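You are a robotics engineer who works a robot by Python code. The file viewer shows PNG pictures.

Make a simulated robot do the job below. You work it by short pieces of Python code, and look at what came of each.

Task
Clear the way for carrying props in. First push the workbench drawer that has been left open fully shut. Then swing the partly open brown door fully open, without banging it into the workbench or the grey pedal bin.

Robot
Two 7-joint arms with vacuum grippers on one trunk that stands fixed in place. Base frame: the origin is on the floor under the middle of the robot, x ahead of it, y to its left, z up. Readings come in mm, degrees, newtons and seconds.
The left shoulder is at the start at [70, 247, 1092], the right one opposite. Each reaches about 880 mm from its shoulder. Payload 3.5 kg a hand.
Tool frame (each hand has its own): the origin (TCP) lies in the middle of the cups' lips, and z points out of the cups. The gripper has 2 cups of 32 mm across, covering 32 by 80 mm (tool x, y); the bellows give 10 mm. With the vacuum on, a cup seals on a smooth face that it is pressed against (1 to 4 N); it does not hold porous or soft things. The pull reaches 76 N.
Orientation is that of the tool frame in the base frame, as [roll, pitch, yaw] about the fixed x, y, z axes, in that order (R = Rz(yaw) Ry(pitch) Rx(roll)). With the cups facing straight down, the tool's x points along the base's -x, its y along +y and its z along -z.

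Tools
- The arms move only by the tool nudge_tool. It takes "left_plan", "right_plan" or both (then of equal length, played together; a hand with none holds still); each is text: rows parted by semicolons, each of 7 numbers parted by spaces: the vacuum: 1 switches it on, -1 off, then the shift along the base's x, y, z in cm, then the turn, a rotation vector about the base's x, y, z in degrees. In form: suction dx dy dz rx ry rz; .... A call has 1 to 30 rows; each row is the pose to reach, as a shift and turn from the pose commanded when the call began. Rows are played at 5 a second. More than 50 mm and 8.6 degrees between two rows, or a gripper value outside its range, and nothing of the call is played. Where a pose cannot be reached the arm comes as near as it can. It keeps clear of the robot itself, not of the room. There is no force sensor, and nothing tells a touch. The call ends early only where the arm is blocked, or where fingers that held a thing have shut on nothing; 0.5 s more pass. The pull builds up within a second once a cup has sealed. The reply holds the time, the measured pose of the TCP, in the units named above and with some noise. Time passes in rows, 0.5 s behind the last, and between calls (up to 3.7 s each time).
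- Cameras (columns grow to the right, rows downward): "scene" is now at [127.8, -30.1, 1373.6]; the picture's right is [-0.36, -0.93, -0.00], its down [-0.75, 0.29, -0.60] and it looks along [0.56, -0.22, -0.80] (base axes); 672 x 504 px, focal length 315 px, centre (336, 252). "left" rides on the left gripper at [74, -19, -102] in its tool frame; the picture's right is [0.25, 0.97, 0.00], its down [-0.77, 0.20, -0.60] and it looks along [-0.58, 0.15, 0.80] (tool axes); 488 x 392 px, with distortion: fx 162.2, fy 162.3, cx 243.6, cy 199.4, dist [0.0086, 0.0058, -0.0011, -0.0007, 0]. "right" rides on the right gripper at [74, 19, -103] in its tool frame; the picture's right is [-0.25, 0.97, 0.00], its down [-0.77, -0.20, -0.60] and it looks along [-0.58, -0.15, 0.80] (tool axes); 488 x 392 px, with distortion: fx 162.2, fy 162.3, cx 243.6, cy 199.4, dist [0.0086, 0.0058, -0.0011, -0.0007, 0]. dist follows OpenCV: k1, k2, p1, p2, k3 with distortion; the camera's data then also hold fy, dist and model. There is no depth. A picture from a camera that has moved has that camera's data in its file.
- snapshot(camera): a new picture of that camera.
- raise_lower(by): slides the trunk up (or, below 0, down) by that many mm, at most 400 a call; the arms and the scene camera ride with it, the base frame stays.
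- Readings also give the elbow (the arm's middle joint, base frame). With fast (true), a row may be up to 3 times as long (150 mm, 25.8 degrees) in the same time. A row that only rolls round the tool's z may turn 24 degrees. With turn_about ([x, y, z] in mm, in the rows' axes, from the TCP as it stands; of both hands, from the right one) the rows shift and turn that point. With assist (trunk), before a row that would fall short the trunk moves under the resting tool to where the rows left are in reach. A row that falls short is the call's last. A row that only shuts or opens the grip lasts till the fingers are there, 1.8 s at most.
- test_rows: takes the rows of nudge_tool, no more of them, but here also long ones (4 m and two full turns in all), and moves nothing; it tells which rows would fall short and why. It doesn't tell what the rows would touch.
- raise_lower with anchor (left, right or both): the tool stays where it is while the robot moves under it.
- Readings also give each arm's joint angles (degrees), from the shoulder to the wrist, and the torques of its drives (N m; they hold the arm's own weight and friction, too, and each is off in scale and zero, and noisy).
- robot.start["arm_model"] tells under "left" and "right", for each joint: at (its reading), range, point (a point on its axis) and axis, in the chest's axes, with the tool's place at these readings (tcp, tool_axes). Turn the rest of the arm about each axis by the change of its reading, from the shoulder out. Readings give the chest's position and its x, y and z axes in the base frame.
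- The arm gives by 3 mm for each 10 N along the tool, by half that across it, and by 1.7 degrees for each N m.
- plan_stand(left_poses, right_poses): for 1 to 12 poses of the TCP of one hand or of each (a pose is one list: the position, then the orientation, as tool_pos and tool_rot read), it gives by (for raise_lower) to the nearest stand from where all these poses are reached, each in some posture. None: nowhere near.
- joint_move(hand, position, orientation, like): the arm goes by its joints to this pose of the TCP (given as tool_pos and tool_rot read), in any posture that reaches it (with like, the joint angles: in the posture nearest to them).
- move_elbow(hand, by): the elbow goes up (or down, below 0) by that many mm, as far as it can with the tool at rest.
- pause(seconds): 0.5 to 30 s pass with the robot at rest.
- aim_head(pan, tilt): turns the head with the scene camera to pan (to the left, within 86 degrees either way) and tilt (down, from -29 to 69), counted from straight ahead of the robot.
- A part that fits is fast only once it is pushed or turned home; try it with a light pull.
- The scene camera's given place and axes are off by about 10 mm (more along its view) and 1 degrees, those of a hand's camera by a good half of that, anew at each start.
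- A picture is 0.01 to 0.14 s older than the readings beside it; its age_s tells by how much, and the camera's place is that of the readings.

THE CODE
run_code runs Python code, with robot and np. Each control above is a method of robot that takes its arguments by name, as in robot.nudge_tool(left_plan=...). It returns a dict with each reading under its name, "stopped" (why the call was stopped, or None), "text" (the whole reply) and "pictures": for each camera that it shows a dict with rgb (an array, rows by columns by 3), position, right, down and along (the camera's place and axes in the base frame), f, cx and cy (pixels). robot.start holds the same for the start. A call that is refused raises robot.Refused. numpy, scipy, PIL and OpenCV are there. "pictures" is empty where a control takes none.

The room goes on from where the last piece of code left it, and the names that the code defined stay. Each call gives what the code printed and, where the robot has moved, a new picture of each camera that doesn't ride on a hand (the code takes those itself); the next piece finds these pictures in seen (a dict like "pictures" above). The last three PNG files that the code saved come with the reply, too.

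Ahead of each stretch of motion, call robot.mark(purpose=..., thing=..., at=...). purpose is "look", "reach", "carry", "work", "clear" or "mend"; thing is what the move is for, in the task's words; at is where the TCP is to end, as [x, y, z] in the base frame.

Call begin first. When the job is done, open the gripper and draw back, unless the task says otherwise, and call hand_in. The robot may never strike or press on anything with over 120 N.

Request:
begin()

```text
The code runs in /workdir/runs/start0.
time: 0.0
left_tool_pos: [456.6, -39.9, 1109.6]
left_tool_rot: [180.0, 0.0, 180.0]
left_joint angles: [152.0, -6.1, 54.3, 88.9, 44.4, -62.2, 11.2]
left_joint torques: [12.98, 8.03, 1.74, -4.72, -0.19, -0.04, -0.02]
left_elbow: [251.6, 185.4, 1393.4]
right_tool_pos: [428.6, -457.0, 1217.9]
right_tool_rot: [-179.9, 0.1, -180.0]
right_joint angles: [161.2, -0.2, -55.0, 84.7, -70.5, -73.6, 16.3]
right_joint torques: [12.48, -6.11, -2.44, -5.49, -0.12, -0.08, -0.21]
right_elbow: [201.2, -272.2, 1424.5]
trunk travel left (down, up): [-588.0, 252.0]
chest position: [-0.2, -0.4, 1092.5]
chest axes: [[1.0, 0.0, -0.0001], [0.0, 1.0, 0.0002], [0.0001, -0.0002, 1.0]]
head pan, tilt: [-21.1, 53.0]
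at 0 s; pictures: scene
```

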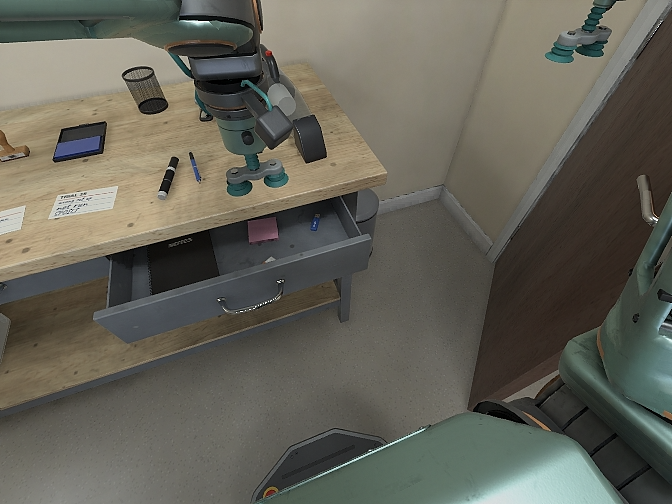

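```python
from PIL import Image
import json
s=robot.start
print(s.keys())
print(s['text'])
for k,p in s['pictures'].items():
    print(k,{a:b for a,b in p.items() if a!='rgb'})
print(s['arm_model'])
def save(p,name,scale=2):
    im=Image.fromarray(p['rgb']); im=im.resize((im.width*scale,im.height*scale),Image.LANCZOS); im.save(name)
P0=s['pictures']['scene']
save(P0,'s0.png')
L0=robot.snapshot(camera='left')['pictures']['left']
R0=robot.snapshot(camera='right')['pictures']['right']
save(L0,'l0.png');save(R0,'r0.png')
for p in (L0,R0): print({a:b for a,b in p.items() if a!='rgb'})
print([m for m in dir(robot) if not m.startswith('_')])
```

```text
dict_keys(['stopped', 'text', 'time', 'left_tool_pos', 'left_tool_rot', 'left_joint angles', 'left_joint torques', 'left_elbow', 'right_tool_pos', 'right_tool_rot', 'right_joint angles', 'right_joint torques', 'right_elbow', 'trunk travel left (down, up)', 'chest position', 'chest axes', 'head pan, tilt', 'pictures', 'arm_model'])
time: 0.0
left_tool_pos: [456.6, -39.9, 1109.6]
left_tool_rot: [180.0, 0.0, 180.0]
left_joint angles: [152.0, -6.1, 54.3, 88.9, 44.4, -62.2, 11.2]
left_joint torques: [12.98, 8.03, 1.74, -4.72, -0.19, -0.04, -0.02]
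left_elbow: [251.6, 185.4, 1393.4]
right_tool_pos: [428.6, -457.0, 1217.9]
right_tool_rot: [-179.9, 0.1, -180.0]
right_joint angles: [161.2, -0.2, -55.0, 84.7, -70.5, -73.6, 16.3]
right_joint torques: [12.48, -6.11, -2.44, -5.49, -0.12, -0.08, -0.21]
right_elbow: [201.2, -272.2, 1424.5]
trunk travel left (down, up): [-588.0, 252.0]
chest position: [-0.2, -0.4, 1092.5]
chest axes: [[1.0, 0.0, -0.0001], [0.0, 1.0, 0.0002], [0.0001, -0.0002, 1.0]]
head pan, tilt: [-21.1, 53.0]
scene {'position': array([ 127.8,  -30.1, 1373.6]), 'right': array([-3.593e-01, -9.332e-01, -1.000e-04]), 'down': array([-0.7456,  0.2871, -0.6013]), 'along': array([ 0.5612, -0.216 , -0.799 ]), 'f': 315.2, 'cx': 336.0, 'cy': 252.0, 'age_s': 0.068}
right {'position': array([ 354.8, -436.2, 1320.7]), 'right': array([2.534e-01, 9.674e-01, 3.000e-04]), 'down': array([ 0.7705, -0.202 ,  0.6046]), 'along': array([ 0.5849, -0.153 , -0.7965]), 'f': 162.2, 'cx': 243.6, 'cy': 199.4, 'fy': 162.3, 'dist': array([ 0.0086,  0.0058, -0.0011, -0.0007,  0.    ]), 'model': 'radial', 'age_s': 0.074}
left {'position': array([ 383.4,  -59.3, 1213.7]), 'right': array([-2.538e-01,  9.673e-01,  9.000e-04]), 'down': array([0.7707, 0.2017, 0.6045]), 'along': array([ 0.5845,  0.1541, -0.7967]), 'f': 162.2, 'cx': 243.6, 'cy': 199.4, 'fy': 162.3, 'dist': array([ 0.0086,  0.0058, -0.0011, -0.0007,  0.    ]), 'model': 'radial', 'age_s': 0.088}
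{'left': {'at': [152.04, -6.09, 54.27, 88.92, 44.36, -62.22, 11.24], 'range': [[-66.0, 170.0], [-23.0, 147.0], [-147.0, 147.0], [2.0, 144.0], [-84.0, 84.0], [-115.0, 115.0], [-172.0, 172.0]], 'point': [[69.9, 174.4, 0.1], [69.9, 246.9, 0.0], [119.8, 235.5, 94.2], [251.2, 183.9, 303.0], [389.3, -26.1, 245.2], [456.8, -39.5, 209.0], [456.8, -39.5, 154.0]], 'axis': [[0.0, -1.0, 0.0002], [-0.8833, 0.0001, 0.4688], [-0.4661, 0.106, -0.8784], [0.7461, 0.5806, -0.3259], [0.457, -0.0907, 0.8848], [-0.1949, -0.9808, 0.0001], [-0.0002, 0.0002, 1.0]], 'slides': [False, False, False, False, False, False, False], 'tcp': [456.8, -39.5, 19.0], 'tool_axes': [[-1.0, 0.0, -0.0002], [0.0, 1.0, -0.0002], [0.0002, -0.0002, -1.0]]}, 'right': {'at': [161.16, -0.22, -54.99, 84.72, -70.52, -73.57, 16.29], 'range': [[-66.0, 170.0], [-23.0, 147.0], [-147.0, 147.0], [2.0, 144.0], [-84.0, 84.0], [-115.0, 115.0], [-172.0, 172.0]], 'point': [[69.9, -174.0, 0.1], [69.9, -246.5, 0.1], [104.5, -246.1, 101.6], [202.1, -270.6, 332.6], [356.9, -476.8, 338.2], [428.4, -456.0, 316.3], [428.4, -456.0, 261.3]], 'axis': [[0.0, -1.0, 0.0002], [0.9464, -0.0001, -0.3229], [0.3229, 0.004, 0.9464], [0.7745, 0.5736, -0.2666], [-0.2715, -0.0793, -0.9592], [0.2803, -0.9599, 0.0001], [0.0, -0.0001, -1.0]], 'slides': [False, False, False, False, False, False, False], 'tcp': [428.4, -456.0, 126.3], 'tool_axes': [[-1.0, 0.0003, 0.0], [0.0003, 1.0, -0.0001], [0.0, -0.0001, -1.0]]}}
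{'position': array([ 383.4,  -59.3, 1213.7]), 'right': array([-2.538e-01,  9.673e-01,  9.000e-04]), 'down': array([0.7707, 0.2017, 0.6045]), 'along': array([ 0.5845,  0.1541, -0.7967]), 'f': 162.2, 'cx': 243.6, 'cy': 199.4, 'fy': 162.3, 'dist': array([ 0.0086,  0.0058, -0.0011, -0.0007,  0.    ]), 'model': 'radial', 'age_s': 0.088}
{'position': array([ 354.8, -436.2, 1320.7]), 'right': array([2.534e-01, 9.674e-01, 3.000e-04]), 'down': array([ 0.7705, -0.202 ,  0.6046]), 'along': array([ 0.5849, -0.153 , -0.7965]), 'f': 162.2, 'cx': 243.6, 'cy': 199.4, 'fy': 162.3, 'dist': array([ 0.0086,  0.0058, -0.0011, -0.0007,  0.    ]), 'model': 'radial', 'age_s': 0.074}
['Refused', 'start']
at 0 s; pictures: s0.png, l0.png, r0.png
```

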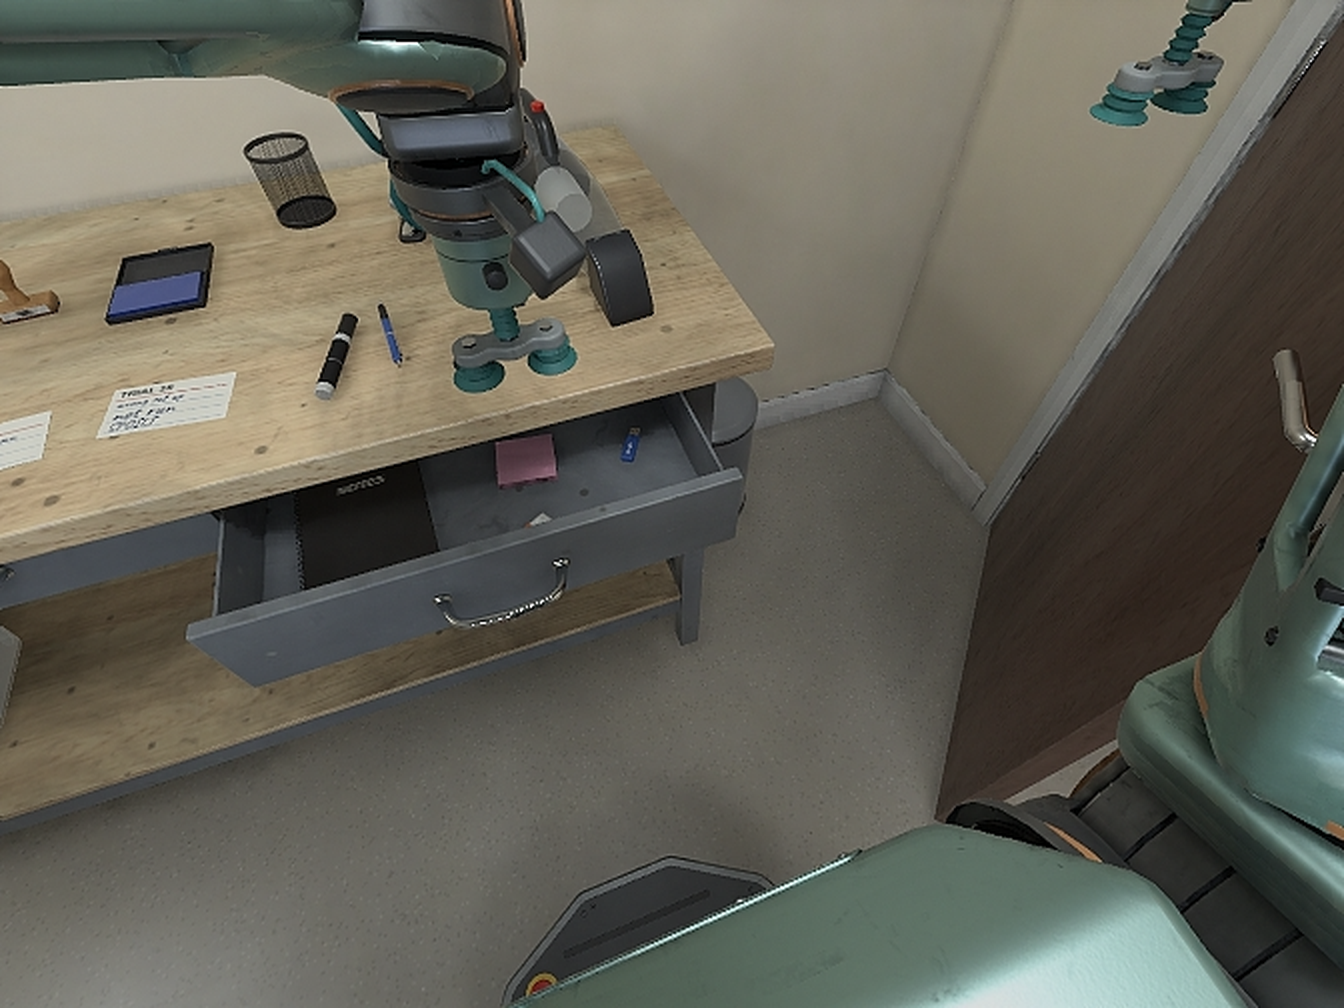

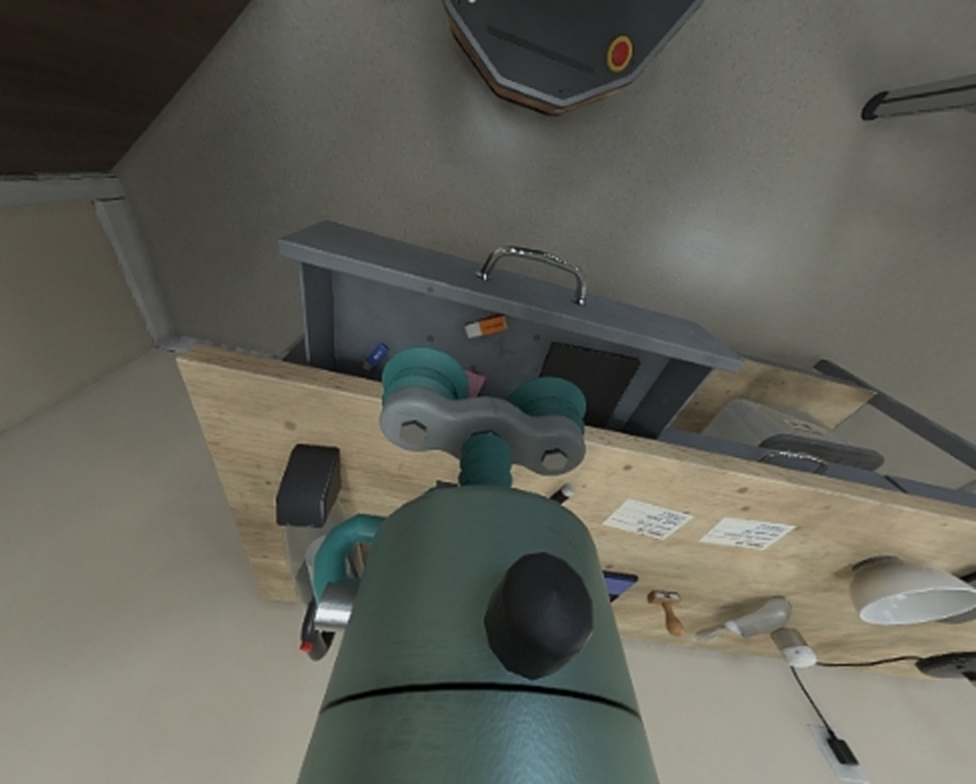

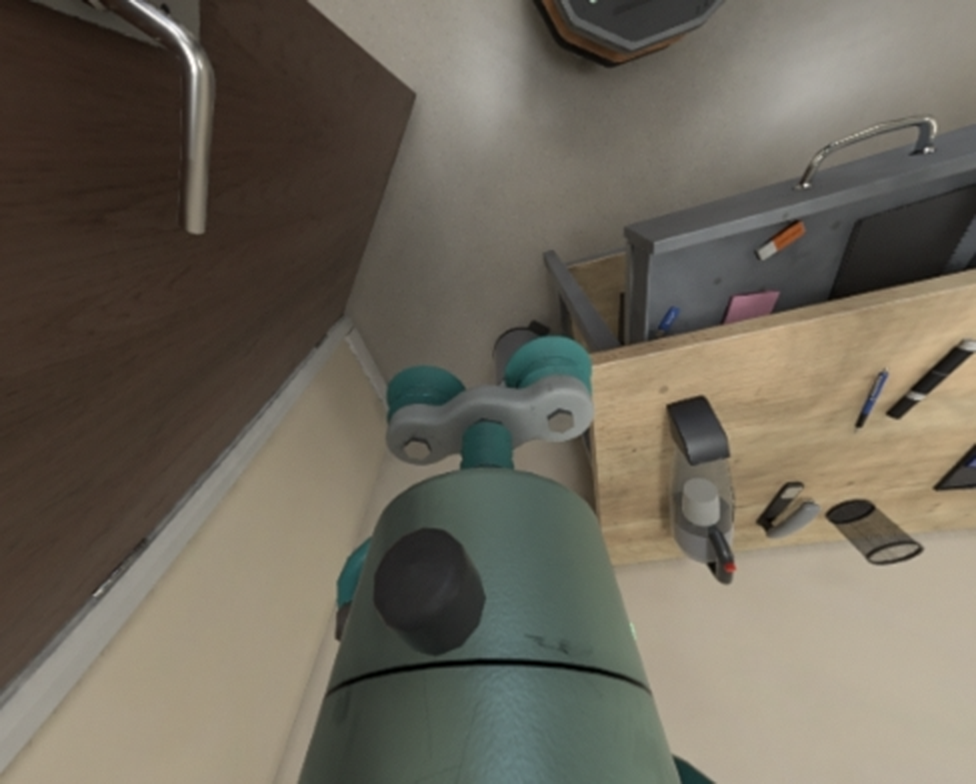

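```python
import cv2
np.set_printoptions(precision=1,suppress=True)
def ray(p,u,v):
    if 'dist' in p:
        K=np.array([[p['f'],0,p['cx']],[0,p['fy'],p['cy']],[0,0,1]])
        x,y=cv2.undistortPoints(np.array([[[u,v]]],float),K,np.array(p['dist']))[0,0]
    else:
        x=(u-p['cx'])/p['f'];y=(v-p['cy'])/p['f']
    d=p['along']+x*p['right']+y*p['down']
    return np.array(p['position'],float),d/np.linalg.norm(d)
def onz(p,u,v,z=0):
    o,d=ray(p,u,v);return o+d*(z-o[2])/d[2]
def tri(*obs):
    A=np.zeros((3,3));b=np.zeros(3);rs=[]
    for p,u,v in obs:
        o,d=ray(p,u,v);M=np.eye(3)-np.outer(d,d);A+=M;b+=M@o;rs.append((o,M))
    X=np.linalg.solve(A,b)
    return X,[round(float(np.linalg.norm(M@(X-o))),1) for o,M in rs]
def proj(p,X):
    X=np.atleast_2d(X)-p['position'];c=np.stack([X@p['right'],X@p['down'],X@p['along']],1)
    if 'dist' in p:
        K=np.array([[p['f'],0,p['cx']],[0,p['fy'],p['cy']],[0,0,1]])
        return cv2.projectPoints(c,np.zeros(3),np.zeros(3),K,np.array(p['dist']))[0][:,0]
    return np.stack([p['cx']+p['f']*c[:,0]/c[:,2],p['cy']+p['f']*c[:,1]/c[:,2]],1)
print('bench corner',tri((P0,773/2,346/2),(L0,177/2,358/2)))
print('bench back corner',tri((P0,616/2,123/2),(L0,263/2,598/2)))
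print('drawer front top right',tri((P0,742/2,477/2),(L0,298/2,245/2),(R0,652/2,240/2)))
print('drawer front top left',tri((P0,188/2,637/2),(L0,742/2,361/2)))
print('drawer front bottom right',tri((P0,732/2,538/2),(L0,328/2,221/2),(R0,626/2,227/2)))
print('handle R',tri((P0,561/2,565/2),(L0,482/2,274/2),(R0,803/2,185/2)))
print('handle L',tri((P0,440/2,599/2),(L0,581/2,300/2),(R0,924/2,151/2)))
print('door bottom free',onz(P0,937/2,820/2),onz(R0,415/2,94/2),tri((P0,937/2,820/2),(R0,415/2,94/2)))
print('door bottom hinge',onz(P0,990/2,526/2),onz(R0,345/2,316/2),onz(L0,112/2,172/2))
print('room corner',onz(P0,880/2,398/2),onz(L0,175/2,336/2))
print('bench leg',onz(P0,688/2,644/2),onz(R0,548/2,253/2))
print('lever tip',tri((P0,1284/2,353/2),(R0,195/2,232/2)))
print('lever bend',tri((P0,1300/2,440/2),(R0,197/2,60/2)))
def crop(p,box,name,scale=5,gamma=1):
    a=p['rgb'].astype(float)/255
    im=Image.fromarray((a**gamma*255).astype(np.uint8)).crop(box); im=im.resize((im.width*scale,im.height*scale),Image.BICUBIC); im.save(name)
crop(P0,(310,150,450,340),'c1.png',6)
crop(R0,(0,0,240,200),'c2.png',5,0.6)
crop(R0,(220,90,380,230),'c3.png',7,0.7)
```

```text
bench corner (array([ 685.7, -383.7,  850.9]), [0.9, 0.9])
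bench back corner (array([1341.9, -373.2,  872.5]), [13.6, 13.6])
drawer front top right (array([ 507.9, -245.2,  839.6]), [13.0, 12.8, 3.6])
drawer front top left (array([492.5, 271.3, 884.5]), [5.4, 5.4])
drawer front bottom right (array([ 505. , -246. ,  734.2]), [7.2, 5.3, 2.1])
handle R (array([500.1, -40.3, 799. ]), [6.1, 5.9, 0.3])
handle L (array([500.4,  86.2, 804. ]), [6.9, 9.6, 3.2])
door bottom free [ 173.3 -609.7    0. ] [ 176.8 -609.5    0. ] (array([ 174.7, -611. ,   -5. ]), [1.6, 1.6])
door bottom hinge [  720.7 -1163.6     0. ] [  742.2 -1164.6    -0. ] [  734.8 -1129.2     0. ]
room corner [ 1245.7 -1156.2     0. ] [ 1286.7 -1124.8     0. ]
bench leg [ 697.1 -289.2    0. ] [ 710.6 -289.8    0. ]
lever tip (array([ 346.5, -694.4, 1007.7]), [0.6, 0.6])
lever bend (array([ 264.9, -609.2, 1010.1]), [0.4, 0.4])
at 0 s; pictures: c1.png, c2.png, c3.png
```

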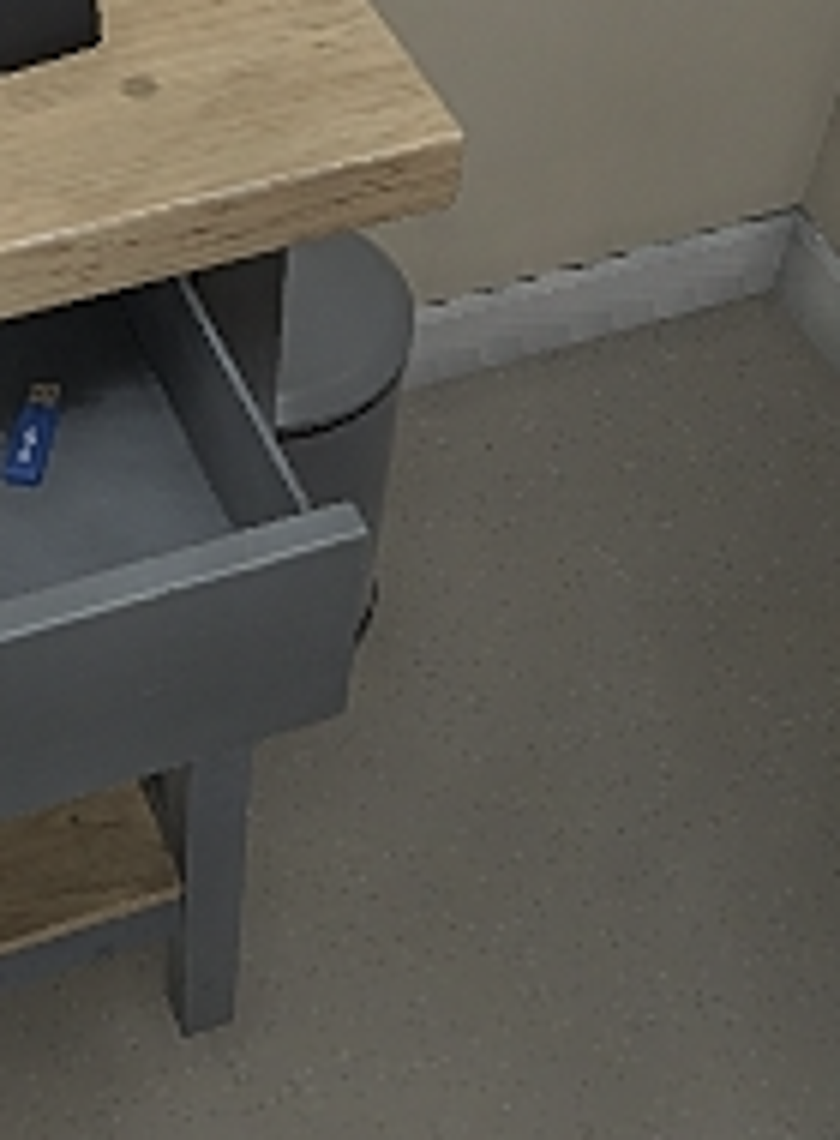

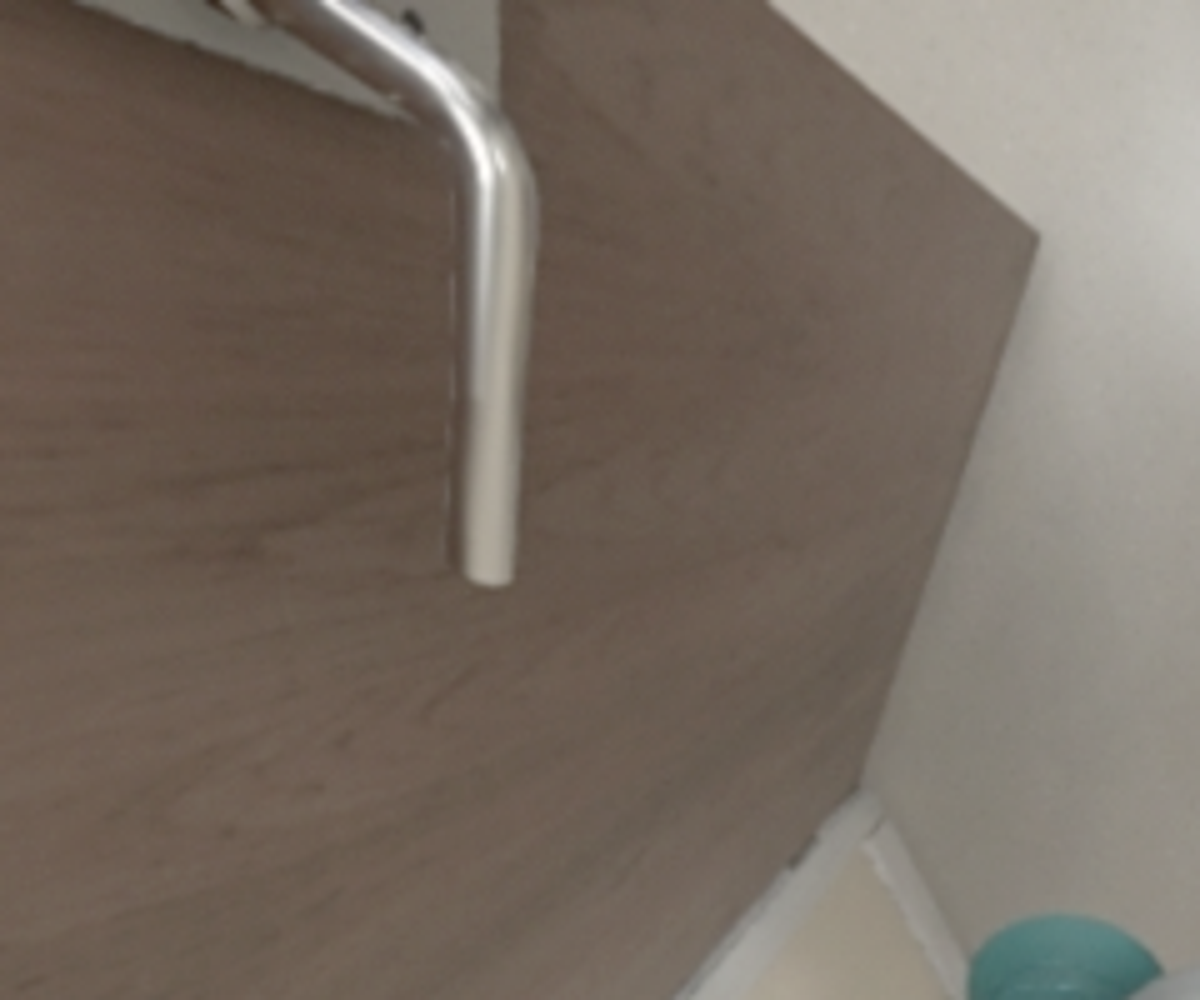

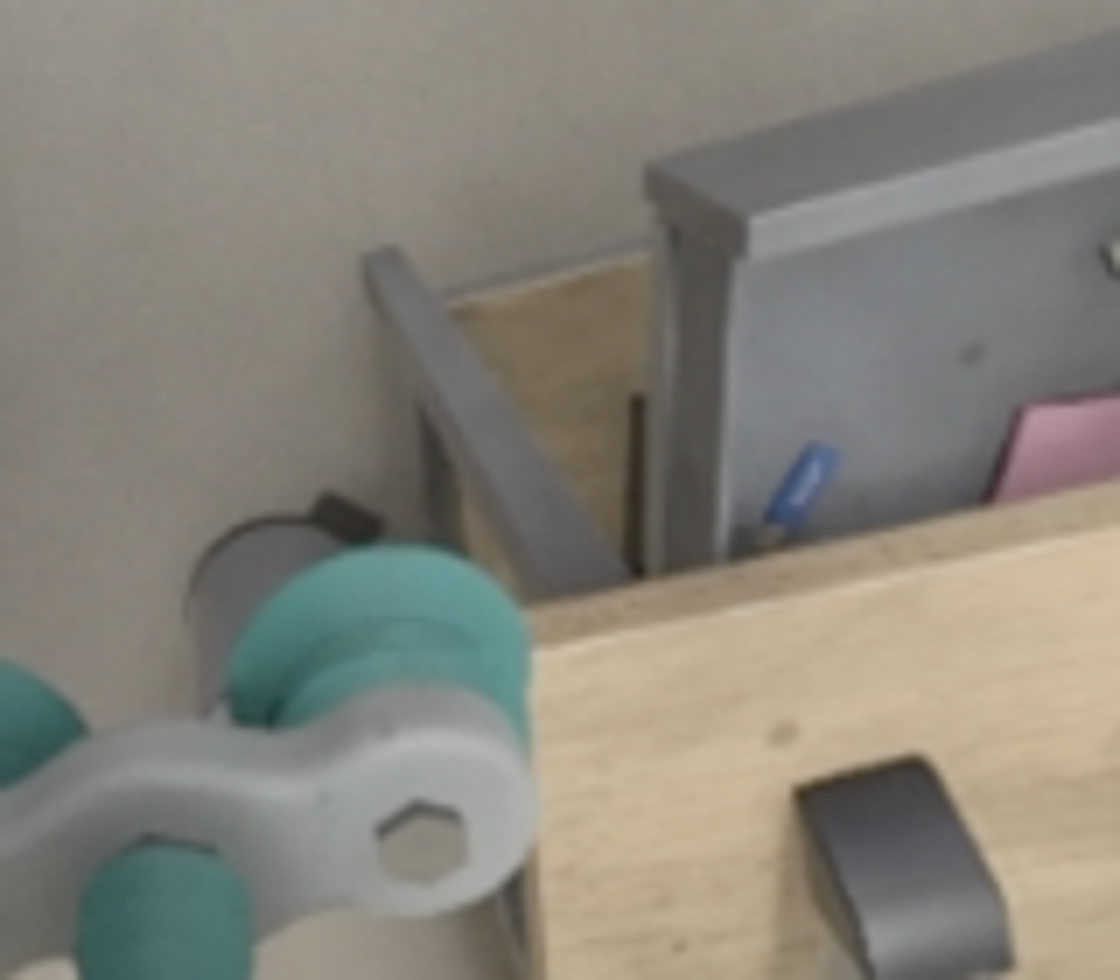

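```python
from PIL import ImageDraw
def snap(cam,n=6):
    ps=[robot.snapshot(camera=cam)['pictures'][cam] for _ in range(n)]
    p=dict(ps[-1]); p['rgb']=np.mean([q['rgb'].astype(float) for q in ps],0).round().astype(np.uint8)
    for k in ('position','right','down','along'): p[k]=np.mean([q[k] for q in ps],0)
    return p
P0=snap('scene');L0=snap('left');R0=snap('right')
print(robot.snapshot(camera='scene')['text'])
def tiles(items,name,h=14,sc=12,gamma=0.7,cols=4):
    W=2*h*sc; rows=(len(items)+cols-1)//cols
    out=Image.new('RGB',(W*cols,W*rows))
    for i,(lab,p,u,v) in enumerate(items):
        a=((p['rgb']/255.)**gamma*255).astype(np.uint8)
        u0,v0=int(round(u))-h,int(round(v))-h
        im=Image.fromarray(a).crop((u0,v0,u0+2*h,v0+2*h)).resize((W,W),Image.BICUBIC)
        d=ImageDraw.Draw(im);x,y=(u-u0)*sc,(v-v0)*sc
        for s_ in(-1,1):
            d.line([x+s_*5,y,x+s_*14,y],fill='red');d.line([x,y+s_*5,x,y+s_*14],fill='red')
        d.text((3,3),f'{lab} {u:.1f},{v:.1f}',fill='yellow');d.rectangle([0,0,W-1,W-1],outline='black')
        out.paste(im,((i%cols)*W,(i//cols)*W))
    out.save(name)
tiles([('P bc',P0,386.5,173),('L bc',L0,88.5,179),('P bb',P0,308,61.5),('L bb',L0,131.5,299),
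('P dtr',P0,371,238.5),('L dtr',L0,140,120),('R dtr',R0,326,121),('R bb',R0,304,283),
('P dtl',P0,94,318.5),('L dtl',L0,372,180),('P dbl',P0,128,343),('L dbl',L0,349,162),
('P dbr',P0,367,269),('L dbr',L0,164,110.5),('R dbr',R0,312.5,113.5),('R leg',R0,272,127)],'t1.png')
tiles([('P hR',P0,280.5,282.5),('L hR',L0,241,137.5),('R hR',R0,401.5,93),('P leg',P0,349,320),
('P hL',P0,220,299.5),('L hL',L0,290.5,150.5),('R hL',R0,462,75.5),('P usb',P0,315,225),
('L usb',L0,189,177),('R usb',R0,334,159.5),('P dfree',P0,468.5,410),('R dfree',R0,207.5,47),
('P dh',P0,495,263),('R dh',R0,172.5,158),('L dh',L0,56,86),('P rc',P0,440,199)],'t2.png')
```

```text
taken
at 0 s; pictures: t1.png, t2.png
```

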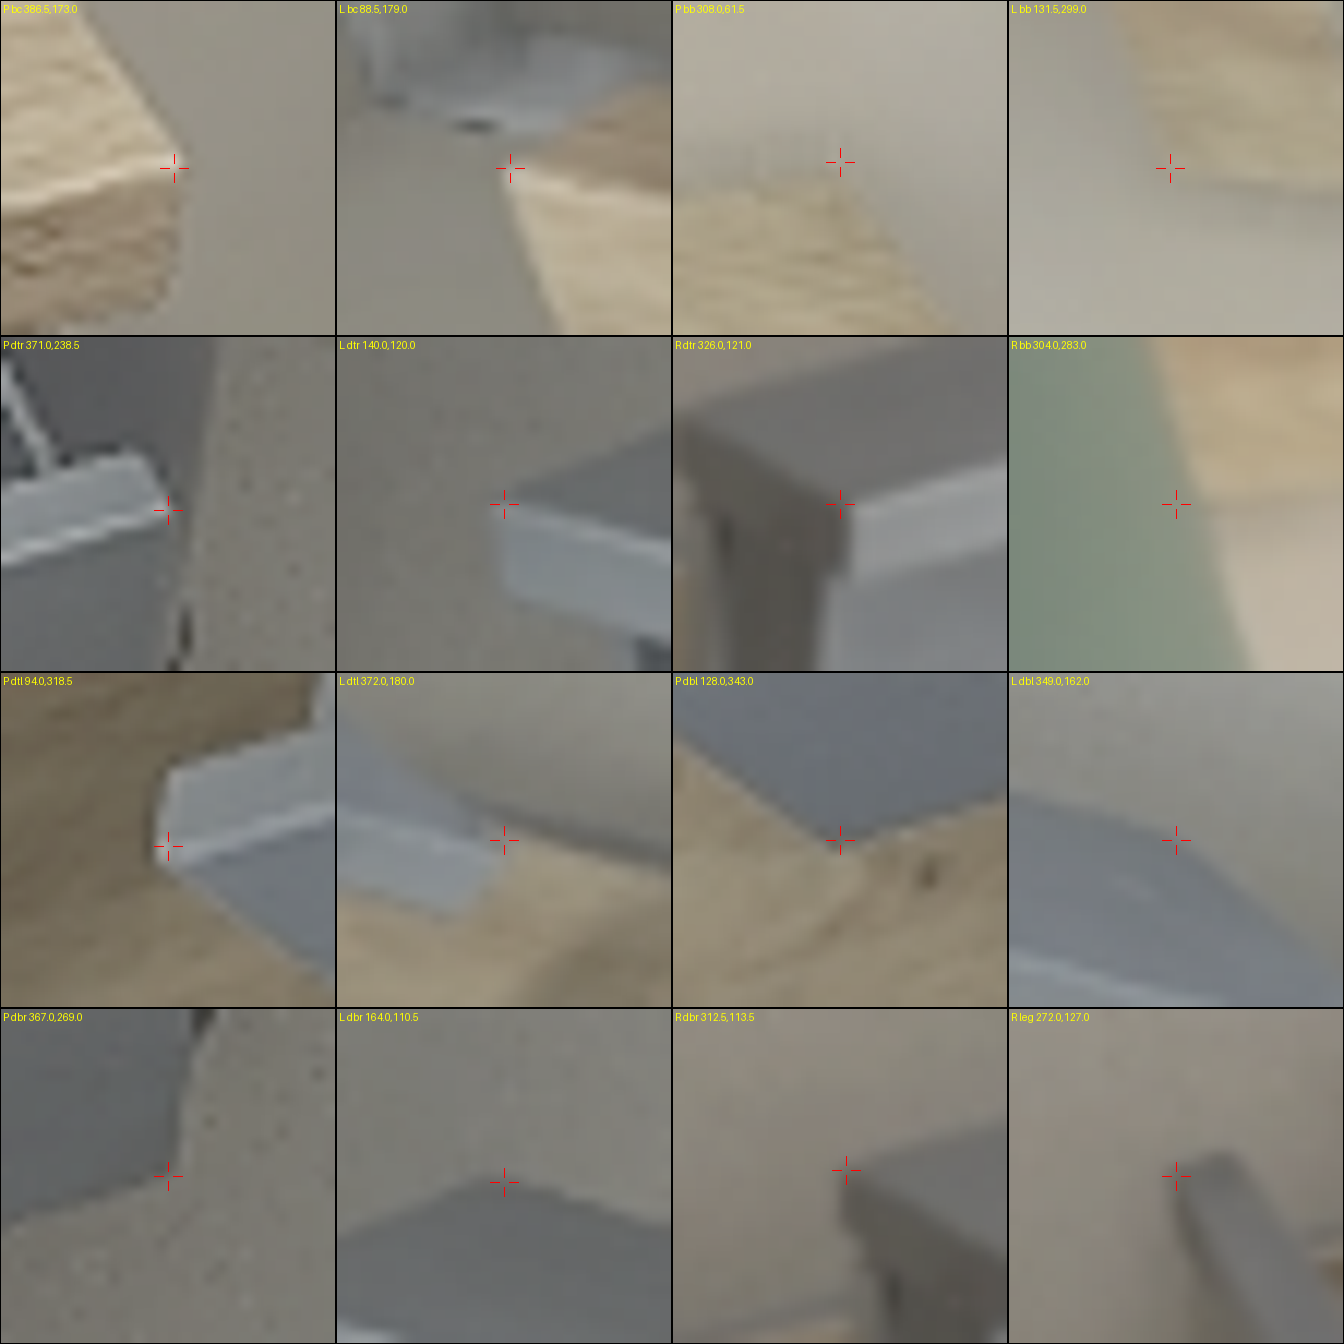

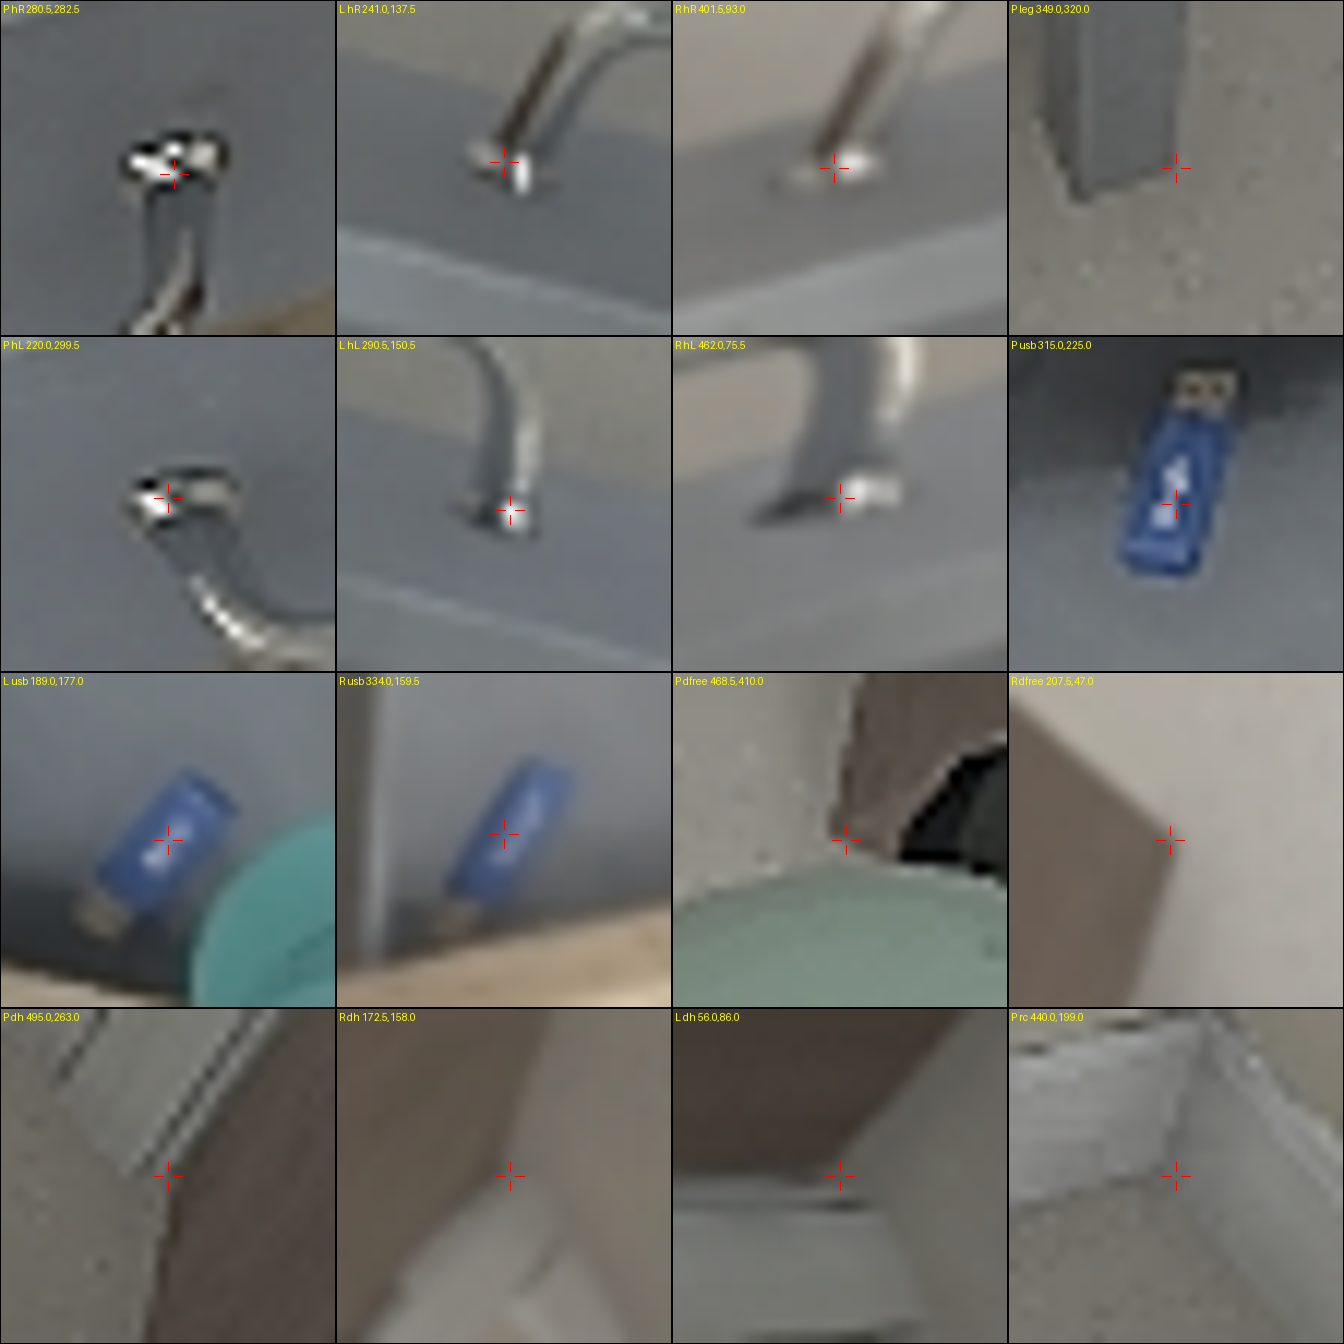

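```python
its=[]
for nm,p,T in(('Pl',P0,[456.6,-39.7,1110.6]),('Pr',P0,[428.6,-456.5,1218.4]),('L',L0,[456.6,-39.7,1110.6]),('R',R0,[428.6,-456.5,1218.4])):
    for sg in(1,-1):
        u,v=proj(p,np.array(T)+[0,24*sg,0])[0];its.append((nm,p,u,v))
def overlay(p,curves,box,name,sc=6,gamma=0.75):
    a=((p['rgb']/255.)**gamma*255).astype(np.uint8)
    im=Image.fromarray(a).crop(box);im=im.resize((im.width*sc,im.height*sc),Image.BICUBIC);d=ImageDraw.Draw(im)
    for c in curves:
        c=np.atleast_2d(np.array(c,float)); ok=((c-p['position'])@p['along'])>20
        if not ok.any(): continue
        for u,v in proj(p,c[ok]):
            x,y=(u-box[0])*sc,(v-box[1])*sc
            if abs(x)<1e4 and abs(y)<1e4: d.ellipse([x-1,y-1,x+1,y+1],fill='red')
    if name: im.save(name)
    return im
th=np.linspace(0,2*np.pi,40)
def cups(T): return [np.array(T)+np.stack([16*np.cos(th),24*sg+16*np.sin(th),0*th],1) for sg in(1,-1)]
TL=[456.6,-39.7,1110.6];TR=[428.6,-456.5,1218.4]
o=Image.new('RGB',(1440,960))
o.paste(overlay(P0,cups(TL),(200,135,320,215),None),(0,0));o.paste(overlay(P0,cups(TR),(515,5,635,85),None),(720,0))
o.paste(overlay(L0,cups(TL),(182,160,302,240),None),(0,480));o.paste(overlay(R0,cups(TR),(182,160,302,240),None),(720,480));o.save('t1.png')
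tiles([('P lt',P0,642,176),('R lt',R0,97,116),('P h2',P0,656,28),('R h2',R0,60,285),('R h1',R0,160,171),('L h1',L0,37,88),('P h1',P0,513,236),('L rc',L0,87,168),
('P pen',P0,200,183),('R pen',R0,443,185),('P pen2',P0,190.5,152),('R pen2',R0,429,213),('P red',P0,268.5,53),('R red',R0,365,283.5),('L red',L0,152,323),('L rc2',L0,79,174)],'t2.png')
```

```text
at 0 s; pictures: t1.png, t2.png
```

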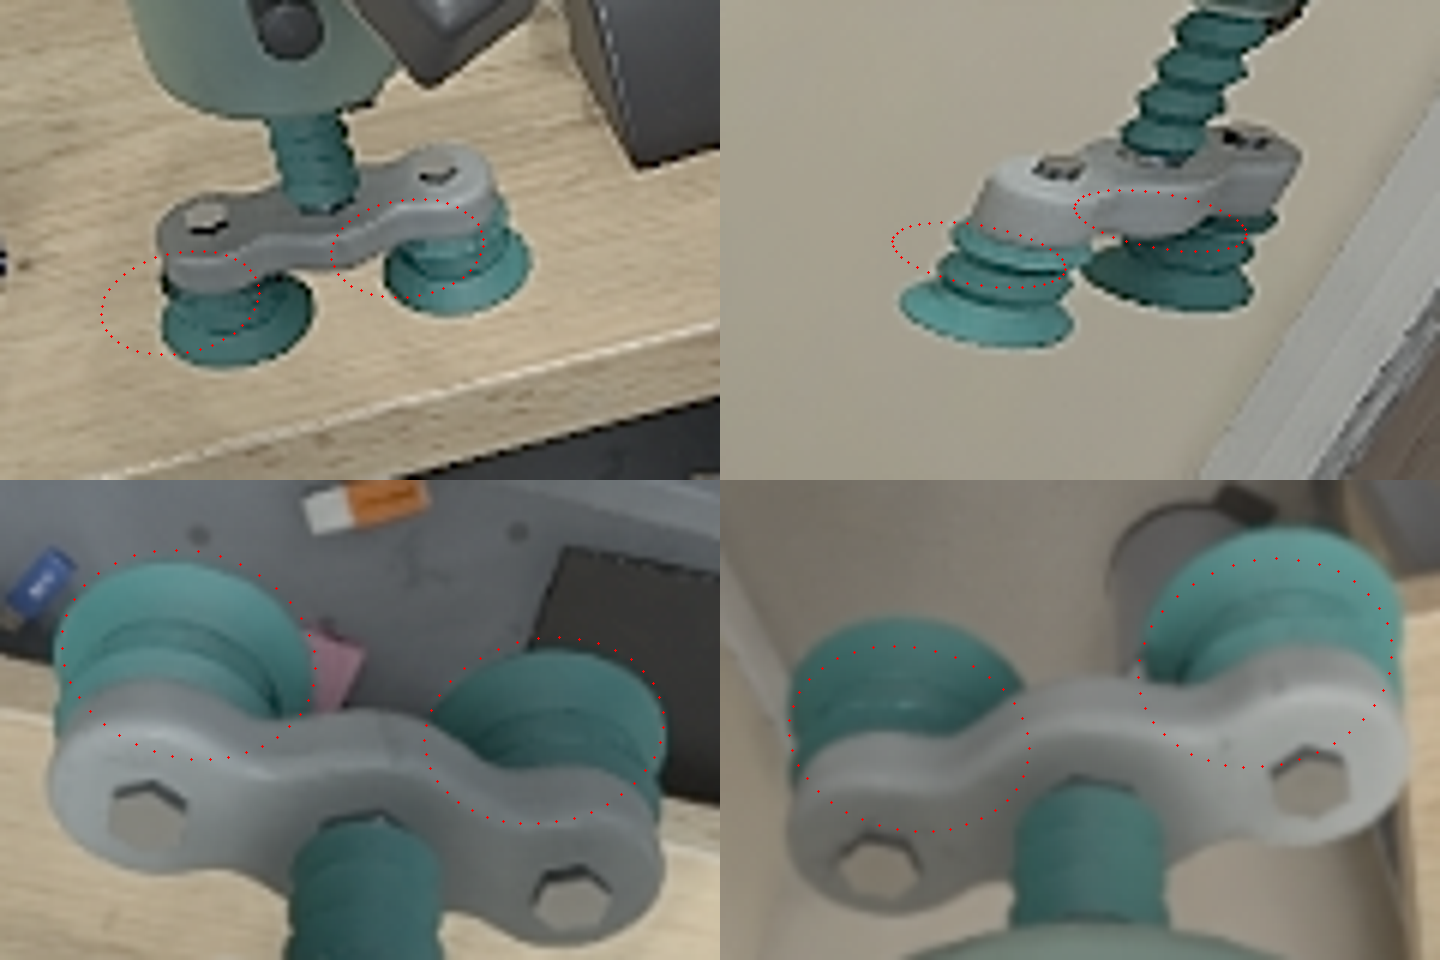

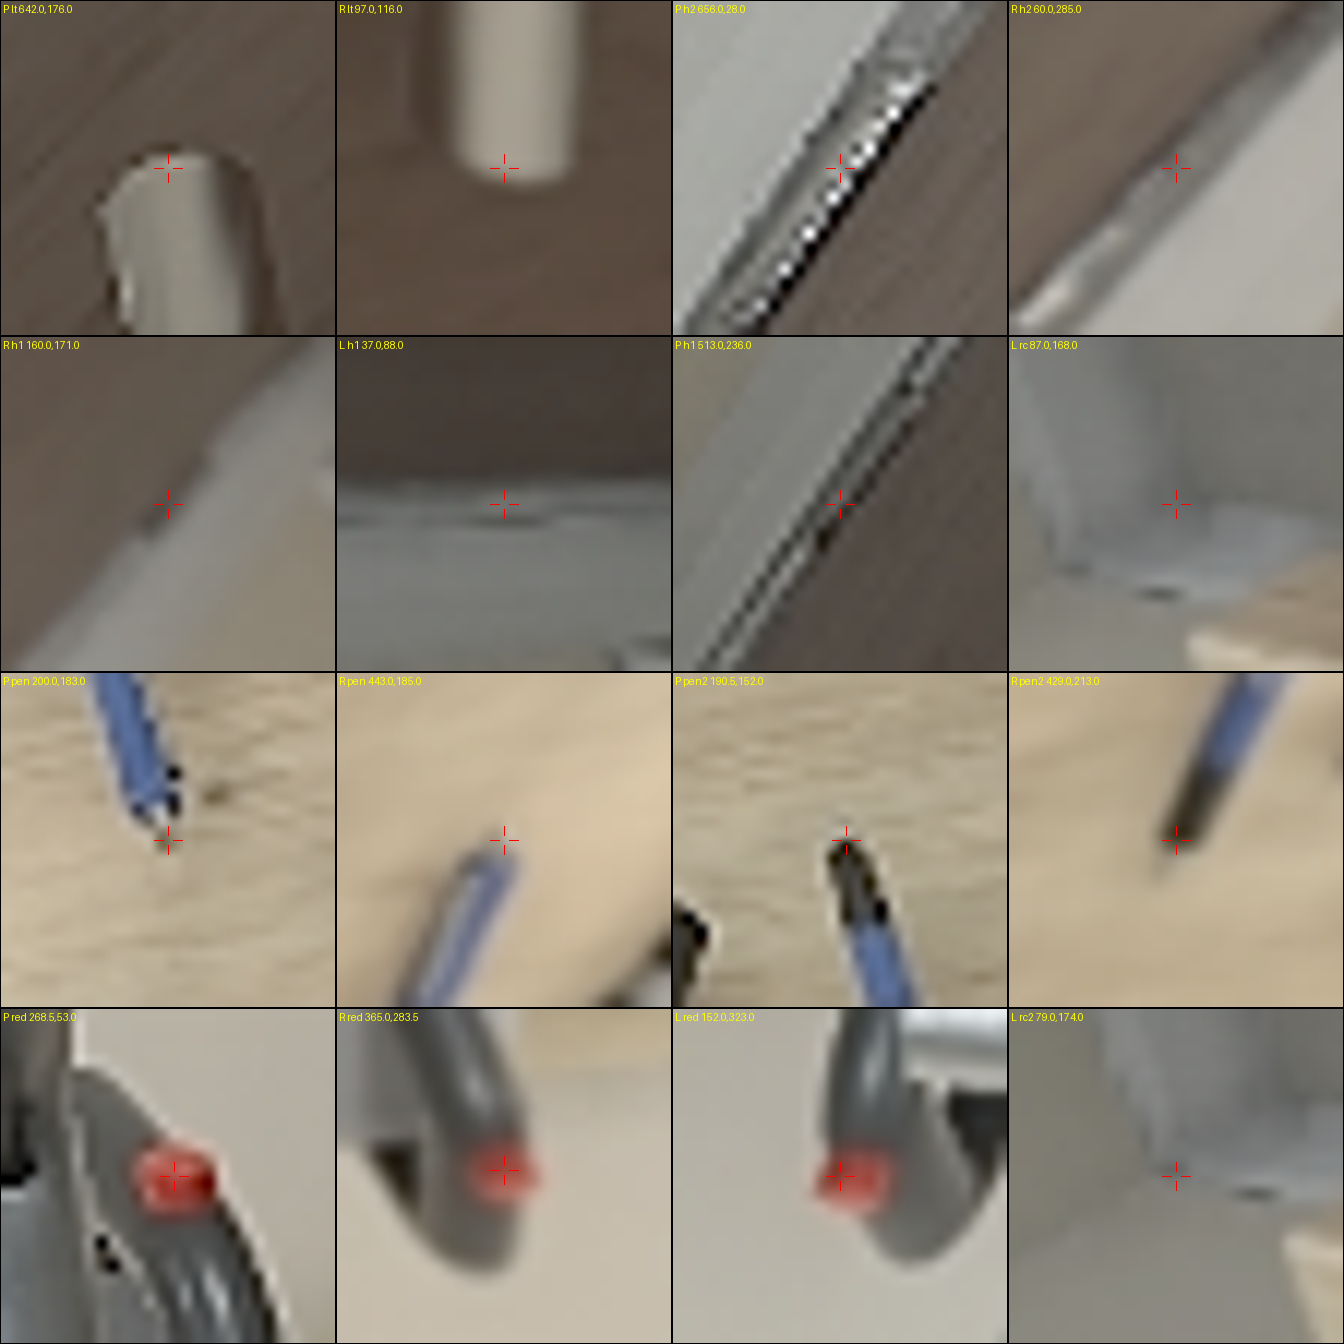

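```python
from scipy.optimize import least_squares
from scipy.spatial.transform import Rotation as Rot
def corr(p,c):
    M=np.stack([p['right'],p['down'],p['along']],1);U,_,V=np.linalg.svd(M);M=U@V
    q=dict(p);q['position']=np.array(p['position'])+M@c[:3]
    M2=M@Rot.from_rotvec(np.radians(c[3:6])).as_matrix()
    q['right'],q['down'],q['along']=M2.T
    if 'dist' in p: q['cx']=p['cx']+0.25;q['cy']=p['cy']+0.25
    return q
PIC={'P0':(P0,'S'),'L0':(L0,'L'),'R0':(R0,'R')}
# parameters
par0=dict(yaw=0,bx=650,by=-360,bz=890,bd=600,dx=-150,dy0=110,dy1=650,dz0=730,dz1=850,hz=795,hw=64,legx=40,legy=40,
 Hx=735,Hy=-1150,Fx=175,Fy=-610,rcx=1260,rcy=-1150,rcz=90)
free0=dict(usb=[680,-220,740],lt=[346,-694,1008],pen=[750,50,900],pen2=[880,50,900],red=[1000,-200,1000])
def model(g):
    Rz=Rot.from_euler('z',g['yaw'],degrees=True).as_matrix();B=lambda x,y,z:np.array([g['bx'],g['by'],0])+Rz@np.array([x,y,z])
    ym=(g['dy0']+g['dy1'])/2
    m=dict(bc=B(0,0,g['bz']),bb=B(g['bd'],0,g['bz']),dtr=B(g['dx'],g['dy0'],g['dz1']),dtl=B(g['dx'],g['dy1'],g['dz1']),dbr=B(g['dx'],g['dy0'],g['dz0']),dbl=B(g['dx'],g['dy1'],g['dz0']),
     hR=B(g['dx']-2,ym-g['hw'],g['hz']),hL=B(g['dx']-2,ym+g['hw'],g['hz']),leg=B(g['legx'],g['legy'],0),
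     dfree=np.array([g['Fx'],g['Fy'],8]),dh=np.array([g['Hx'],g['Hy'],8]),rc=np.array([g['rcx'],g['rcy'],0]),rc2=np.array([g['rcx']+5,g['rcy']-5,g['rcz']]),
     bf=B(0,1000,g['bz']),dh2=np.array([g['Hx'],g['Hy'],1000]),dfree2=np.array([g['Fx'],g['Fy'],1000]))
    for nm,T in(('cl',TL),('cr',TR)):
        m[nm+'+']=np.array(T)+[0,24,0];m[nm+'-']=np.array(T)-[0,24,0]
    for k in free0:m[k]=g[k]
    return m
OBS=[('P0','bc',387.5,172),('L0','bc',87.7,179),('P0','bb',308,62.5),('L0','bb',132,299.8),
('P0','dtr',371.5,238.5),('L0','dtr',139.3,120),('R0','dtr',327.2,121.6),('P0','dtl',92.8,320),('L0','dtl',372.8,180.8),
('P0','dbl',127.8,343.8),('L0','dbl',349.3,162),('P0','dbr',367.3,269.2),('L0','dbr',163.8,109.8),('R0','dbr',312.2,113.3),
('P0','hR',280.6,281.8),('L0','hR',241.3,138),('R0','hR',401.3,93.2),('P0','hL',221.2,299.5),('L0','hL',289.5,150.8),('R0','hL',461.3,75.8),
('P0','leg',349,320.7),('R0','leg',272,126.3),('P0','usb',315,224),('L0','usb',188.8,177.3),('R0','usb',334.8,159.5),
('P0','dfree',467,409.5),('R0','dfree',208.4,47.3),('P0','dh',495.8,263.3),('R0','dh',171.7,158),('L0','dh',55.5,86.5),
('P0','rc',439,198.5),('L0','rc',89,168.2),('P0','rc2',443,185.5),('L0','rc2',77.5,173.3),
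('P0','lt',642.7,178),('R0','lt',96.5,114),('P0','pen',199.5,183),('R0','pen',443,184.8),('P0','pen2',190.5,152.5),('R0','pen2',429,213.3),
('P0','red',268.5,53.3),('R0','red',365,284),('L0','red',153.2,323.5),
('P0','cl+',200+238/6,135+317/6),('P0','cl-',200+457/6,135+265/6),('P0','cr+',515+(987-720)/6,5+314/6),('P0','cr-',515+(1168-720)/6,5+279/6),
('L0','cl-',182+185/6,160+(665-480)/6),('L0','cl+',182+547/6,160+(742-480)/6),('R0','cr-',182+(908-720)/6,160+(712-480)/6),('R0','cr+',182+(1274-720)/6,160+(635-480)/6)]
LINES=[('R0','bc','bf',220+700/7,90+622/7),('R0','bc','bf',220+1100/7,90+535/7),('P0','bc','bf',310+20/6,150+246/6),('R0','dfree','dfree2',770/5,2/5),
('R0','dh','dh2',46+10/12,271+305/12),('P0','dh','dh2',642+90/12,14+330/12)]
def solve(verbose=True):
    global G,CC
    keys=list(par0);fk=list(free0)
    x0=np.r_[np.zeros(18),[par0[k] for k in keys],np.ravel([free0[k] for k in fk])].astype(float)
    def unp(x):
        g=dict(zip(keys,x[18:18+len(keys)]));g.update(zip(fk,x[18+len(keys):].reshape(-1,3)))
        return dict(S=x[:6],L=x[6:12],R=x[12:18]),g
    def res(x):
        cc,g=unp(x);m=model(g);ps={k:corr(p,cc[c]) for k,(p,c) in PIC.items()};r=[]
        for pn,k,u,v in OBS: r+=list((proj(ps[pn],m[k])[0]-[u,v])/0.6)
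        for pn,a,b,u,v in LINES:
            o,d=ray(ps[pn],u,v);n=np.cross(m[a]-o,m[b]-o);n/=np.linalg.norm(n);r.append(n@d*ps[pn]['f']/0.6)
        r+=list(x[:6]/[8,8,12,.8,.8,.8])+list(x[6:18]/np.tile([5,5,7,.5,.5,.5],2))
        return np.array(r)
    s=least_squares(res,x0,loss='soft_l1',f_scale=1.5,x_scale='jac');CC,G=unp(s.x)
    sd=np.sqrt(np.diag(np.linalg.pinv(s.jac.T@s.jac)))
    if verbose:
        print({k:np.round(v,2).tolist() for k,v in CC.items()})
        print({k:(round(float(G[k]),1),round(float(sd[18+i]),1)) for i,k in enumerate(keys)});print({k:G[k] for k in fk})
        r=s.fun*0.6
        print([(o[0],o[1],r[2*i:2*i+2]) for i,o in enumerate(OBS) if np.abs(r[2*i:2*i+2]).max()>0.9]);print(r[2*len(OBS):-18])
solve()
```

```text
{'S': [-2.07, 0.15, -12.23, 0.28, -0.63, -0.73], 'L': [1.78, 0.21, 2.25, 0.18, -0.67, -0.44], 'R': [-1.39, 4.85, 2.37, 0.09, 0.46, -0.19]}
{'yaw': (0.1, 0.2), 'bx': (652.8, 4.2), 'by': (-351.6, 3.7), 'bz': (895.9, 4.5), 'bd': (651.8, 8.8), 'dx': (-145.7, 4.0), 'dy0': (104.3, 3.7), 'dy1': (654.5, 4.0), 'dz0': (737.1, 2.5), 'dz1': (855.2, 2.0), 'hz': (797.3, 2.3), 'hw': (63.9, 0.6), 'legx': (52.9, 5.3), 'legy': (49.5, 4.7), 'Hx': (741.0, 3.6), 'Hy': (-1156.6, 4.9), 'Fx': (185.7, 3.2), 'Fy': (-601.2, 2.6), 'rcx': (1286.8, 6.2), 'rcy': (-1142.9, 6.7), 'rcz': (100.2, 5.0)}
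{'usb': array([ 681.6, -169.5,  751.5]), 'lt': array([ 350.4, -686.3, 1017.9]), 'pen': array([762.9,  76.1, 901.3]), 'pen2': array([885.8,  85.5, 902.7]), 'red': array([1023.9, -171. , 1047.4])}
[]
[ 0.3  0.1 -0.3  0.3  0.  -0.1]
at 0 s; pictures: none, as the robot has not moved
```

```python
Pc,Lc,Rc=corr(P0,CC['S']),corr(L0,CC['L']),corr(R0,CC['R'])
pts=[onz(Rc,220+a/7,90+b/7,5) for a,b in[(184,620),(186,590),(200,555),(240,519),(300,513)]]+[onz(Pc,310+377/6,150+600/6,10),onz(Pc,310+358/6,150+643/6,0)]
print(np.array(pts))
print('pedal',[onz(Rc,220+a/7,90+b/7,20) for a,b in[(328,492),(384,520)]])
for z in(250,300,350,400):
    q=np.array([onz(Pc,310+a/6,150+b/6,z) for a,b in[(350,232),(390,265),(413,315),(400,370),(350,415),(280,435)]])
    s=least_squares(lambda c:np.hypot(q[:,0]-c[0],q[:,1]-c[1])-c[2],[1000,-450,100]);print(z,s.x,s.fun)
q=np.array(pts);s=least_squares(lambda c:np.hypot(q[:,0]-c[0],q[:,1]-c[1])-c[2],[1100,-450,100]);print('base',s.x,s.fun)
def seg(a,b,n=40): return np.linspace(a,b,n)
cv=[seg([x,310,z],[x,860,z]) for x in(685,) for z in(737,855)]
overlay(Pc,cv,(0,230,160,350),'t1.png',8)
overlay(Lc,cv,(320,180,488,280),'t2.png',8)
```

```text
[[1095.1 -596.     5. ]
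 [1052.5 -582.9    5. ]
 [1008.5 -553.8    5. ]
 [ 972.9 -494.2    5. ]
 [ 983.7 -420.3    5. ]
 [1045.7 -577.6   10. ]
 [1013.3 -545.3    0. ]]
pedal [array([ 958.1, -382.7,   20. ]), array([1011.5, -321.6,   20. ])]
250 [1202.9 -504.3  140.3] [ 0.2 -0.3 -0.  -0.1  0.5 -0.3]
300 [1155.2 -483.1  134.1] [ 0.2 -0.3 -0.  -0.1  0.4 -0.3]
350 [1107.5 -462.   127.9] [ 0.2 -0.2 -0.  -0.1  0.4 -0.3]
400 [1059.8 -440.9  121.7] [ 0.2 -0.2 -0.  -0.1  0.4 -0.2]
base [1108.3 -461.4  133.4] [ 1.8  0.2  2.6  5.8 -2.2 -1.5 -6.8]
at 0 s; pictures: t1.png, t2.png
```

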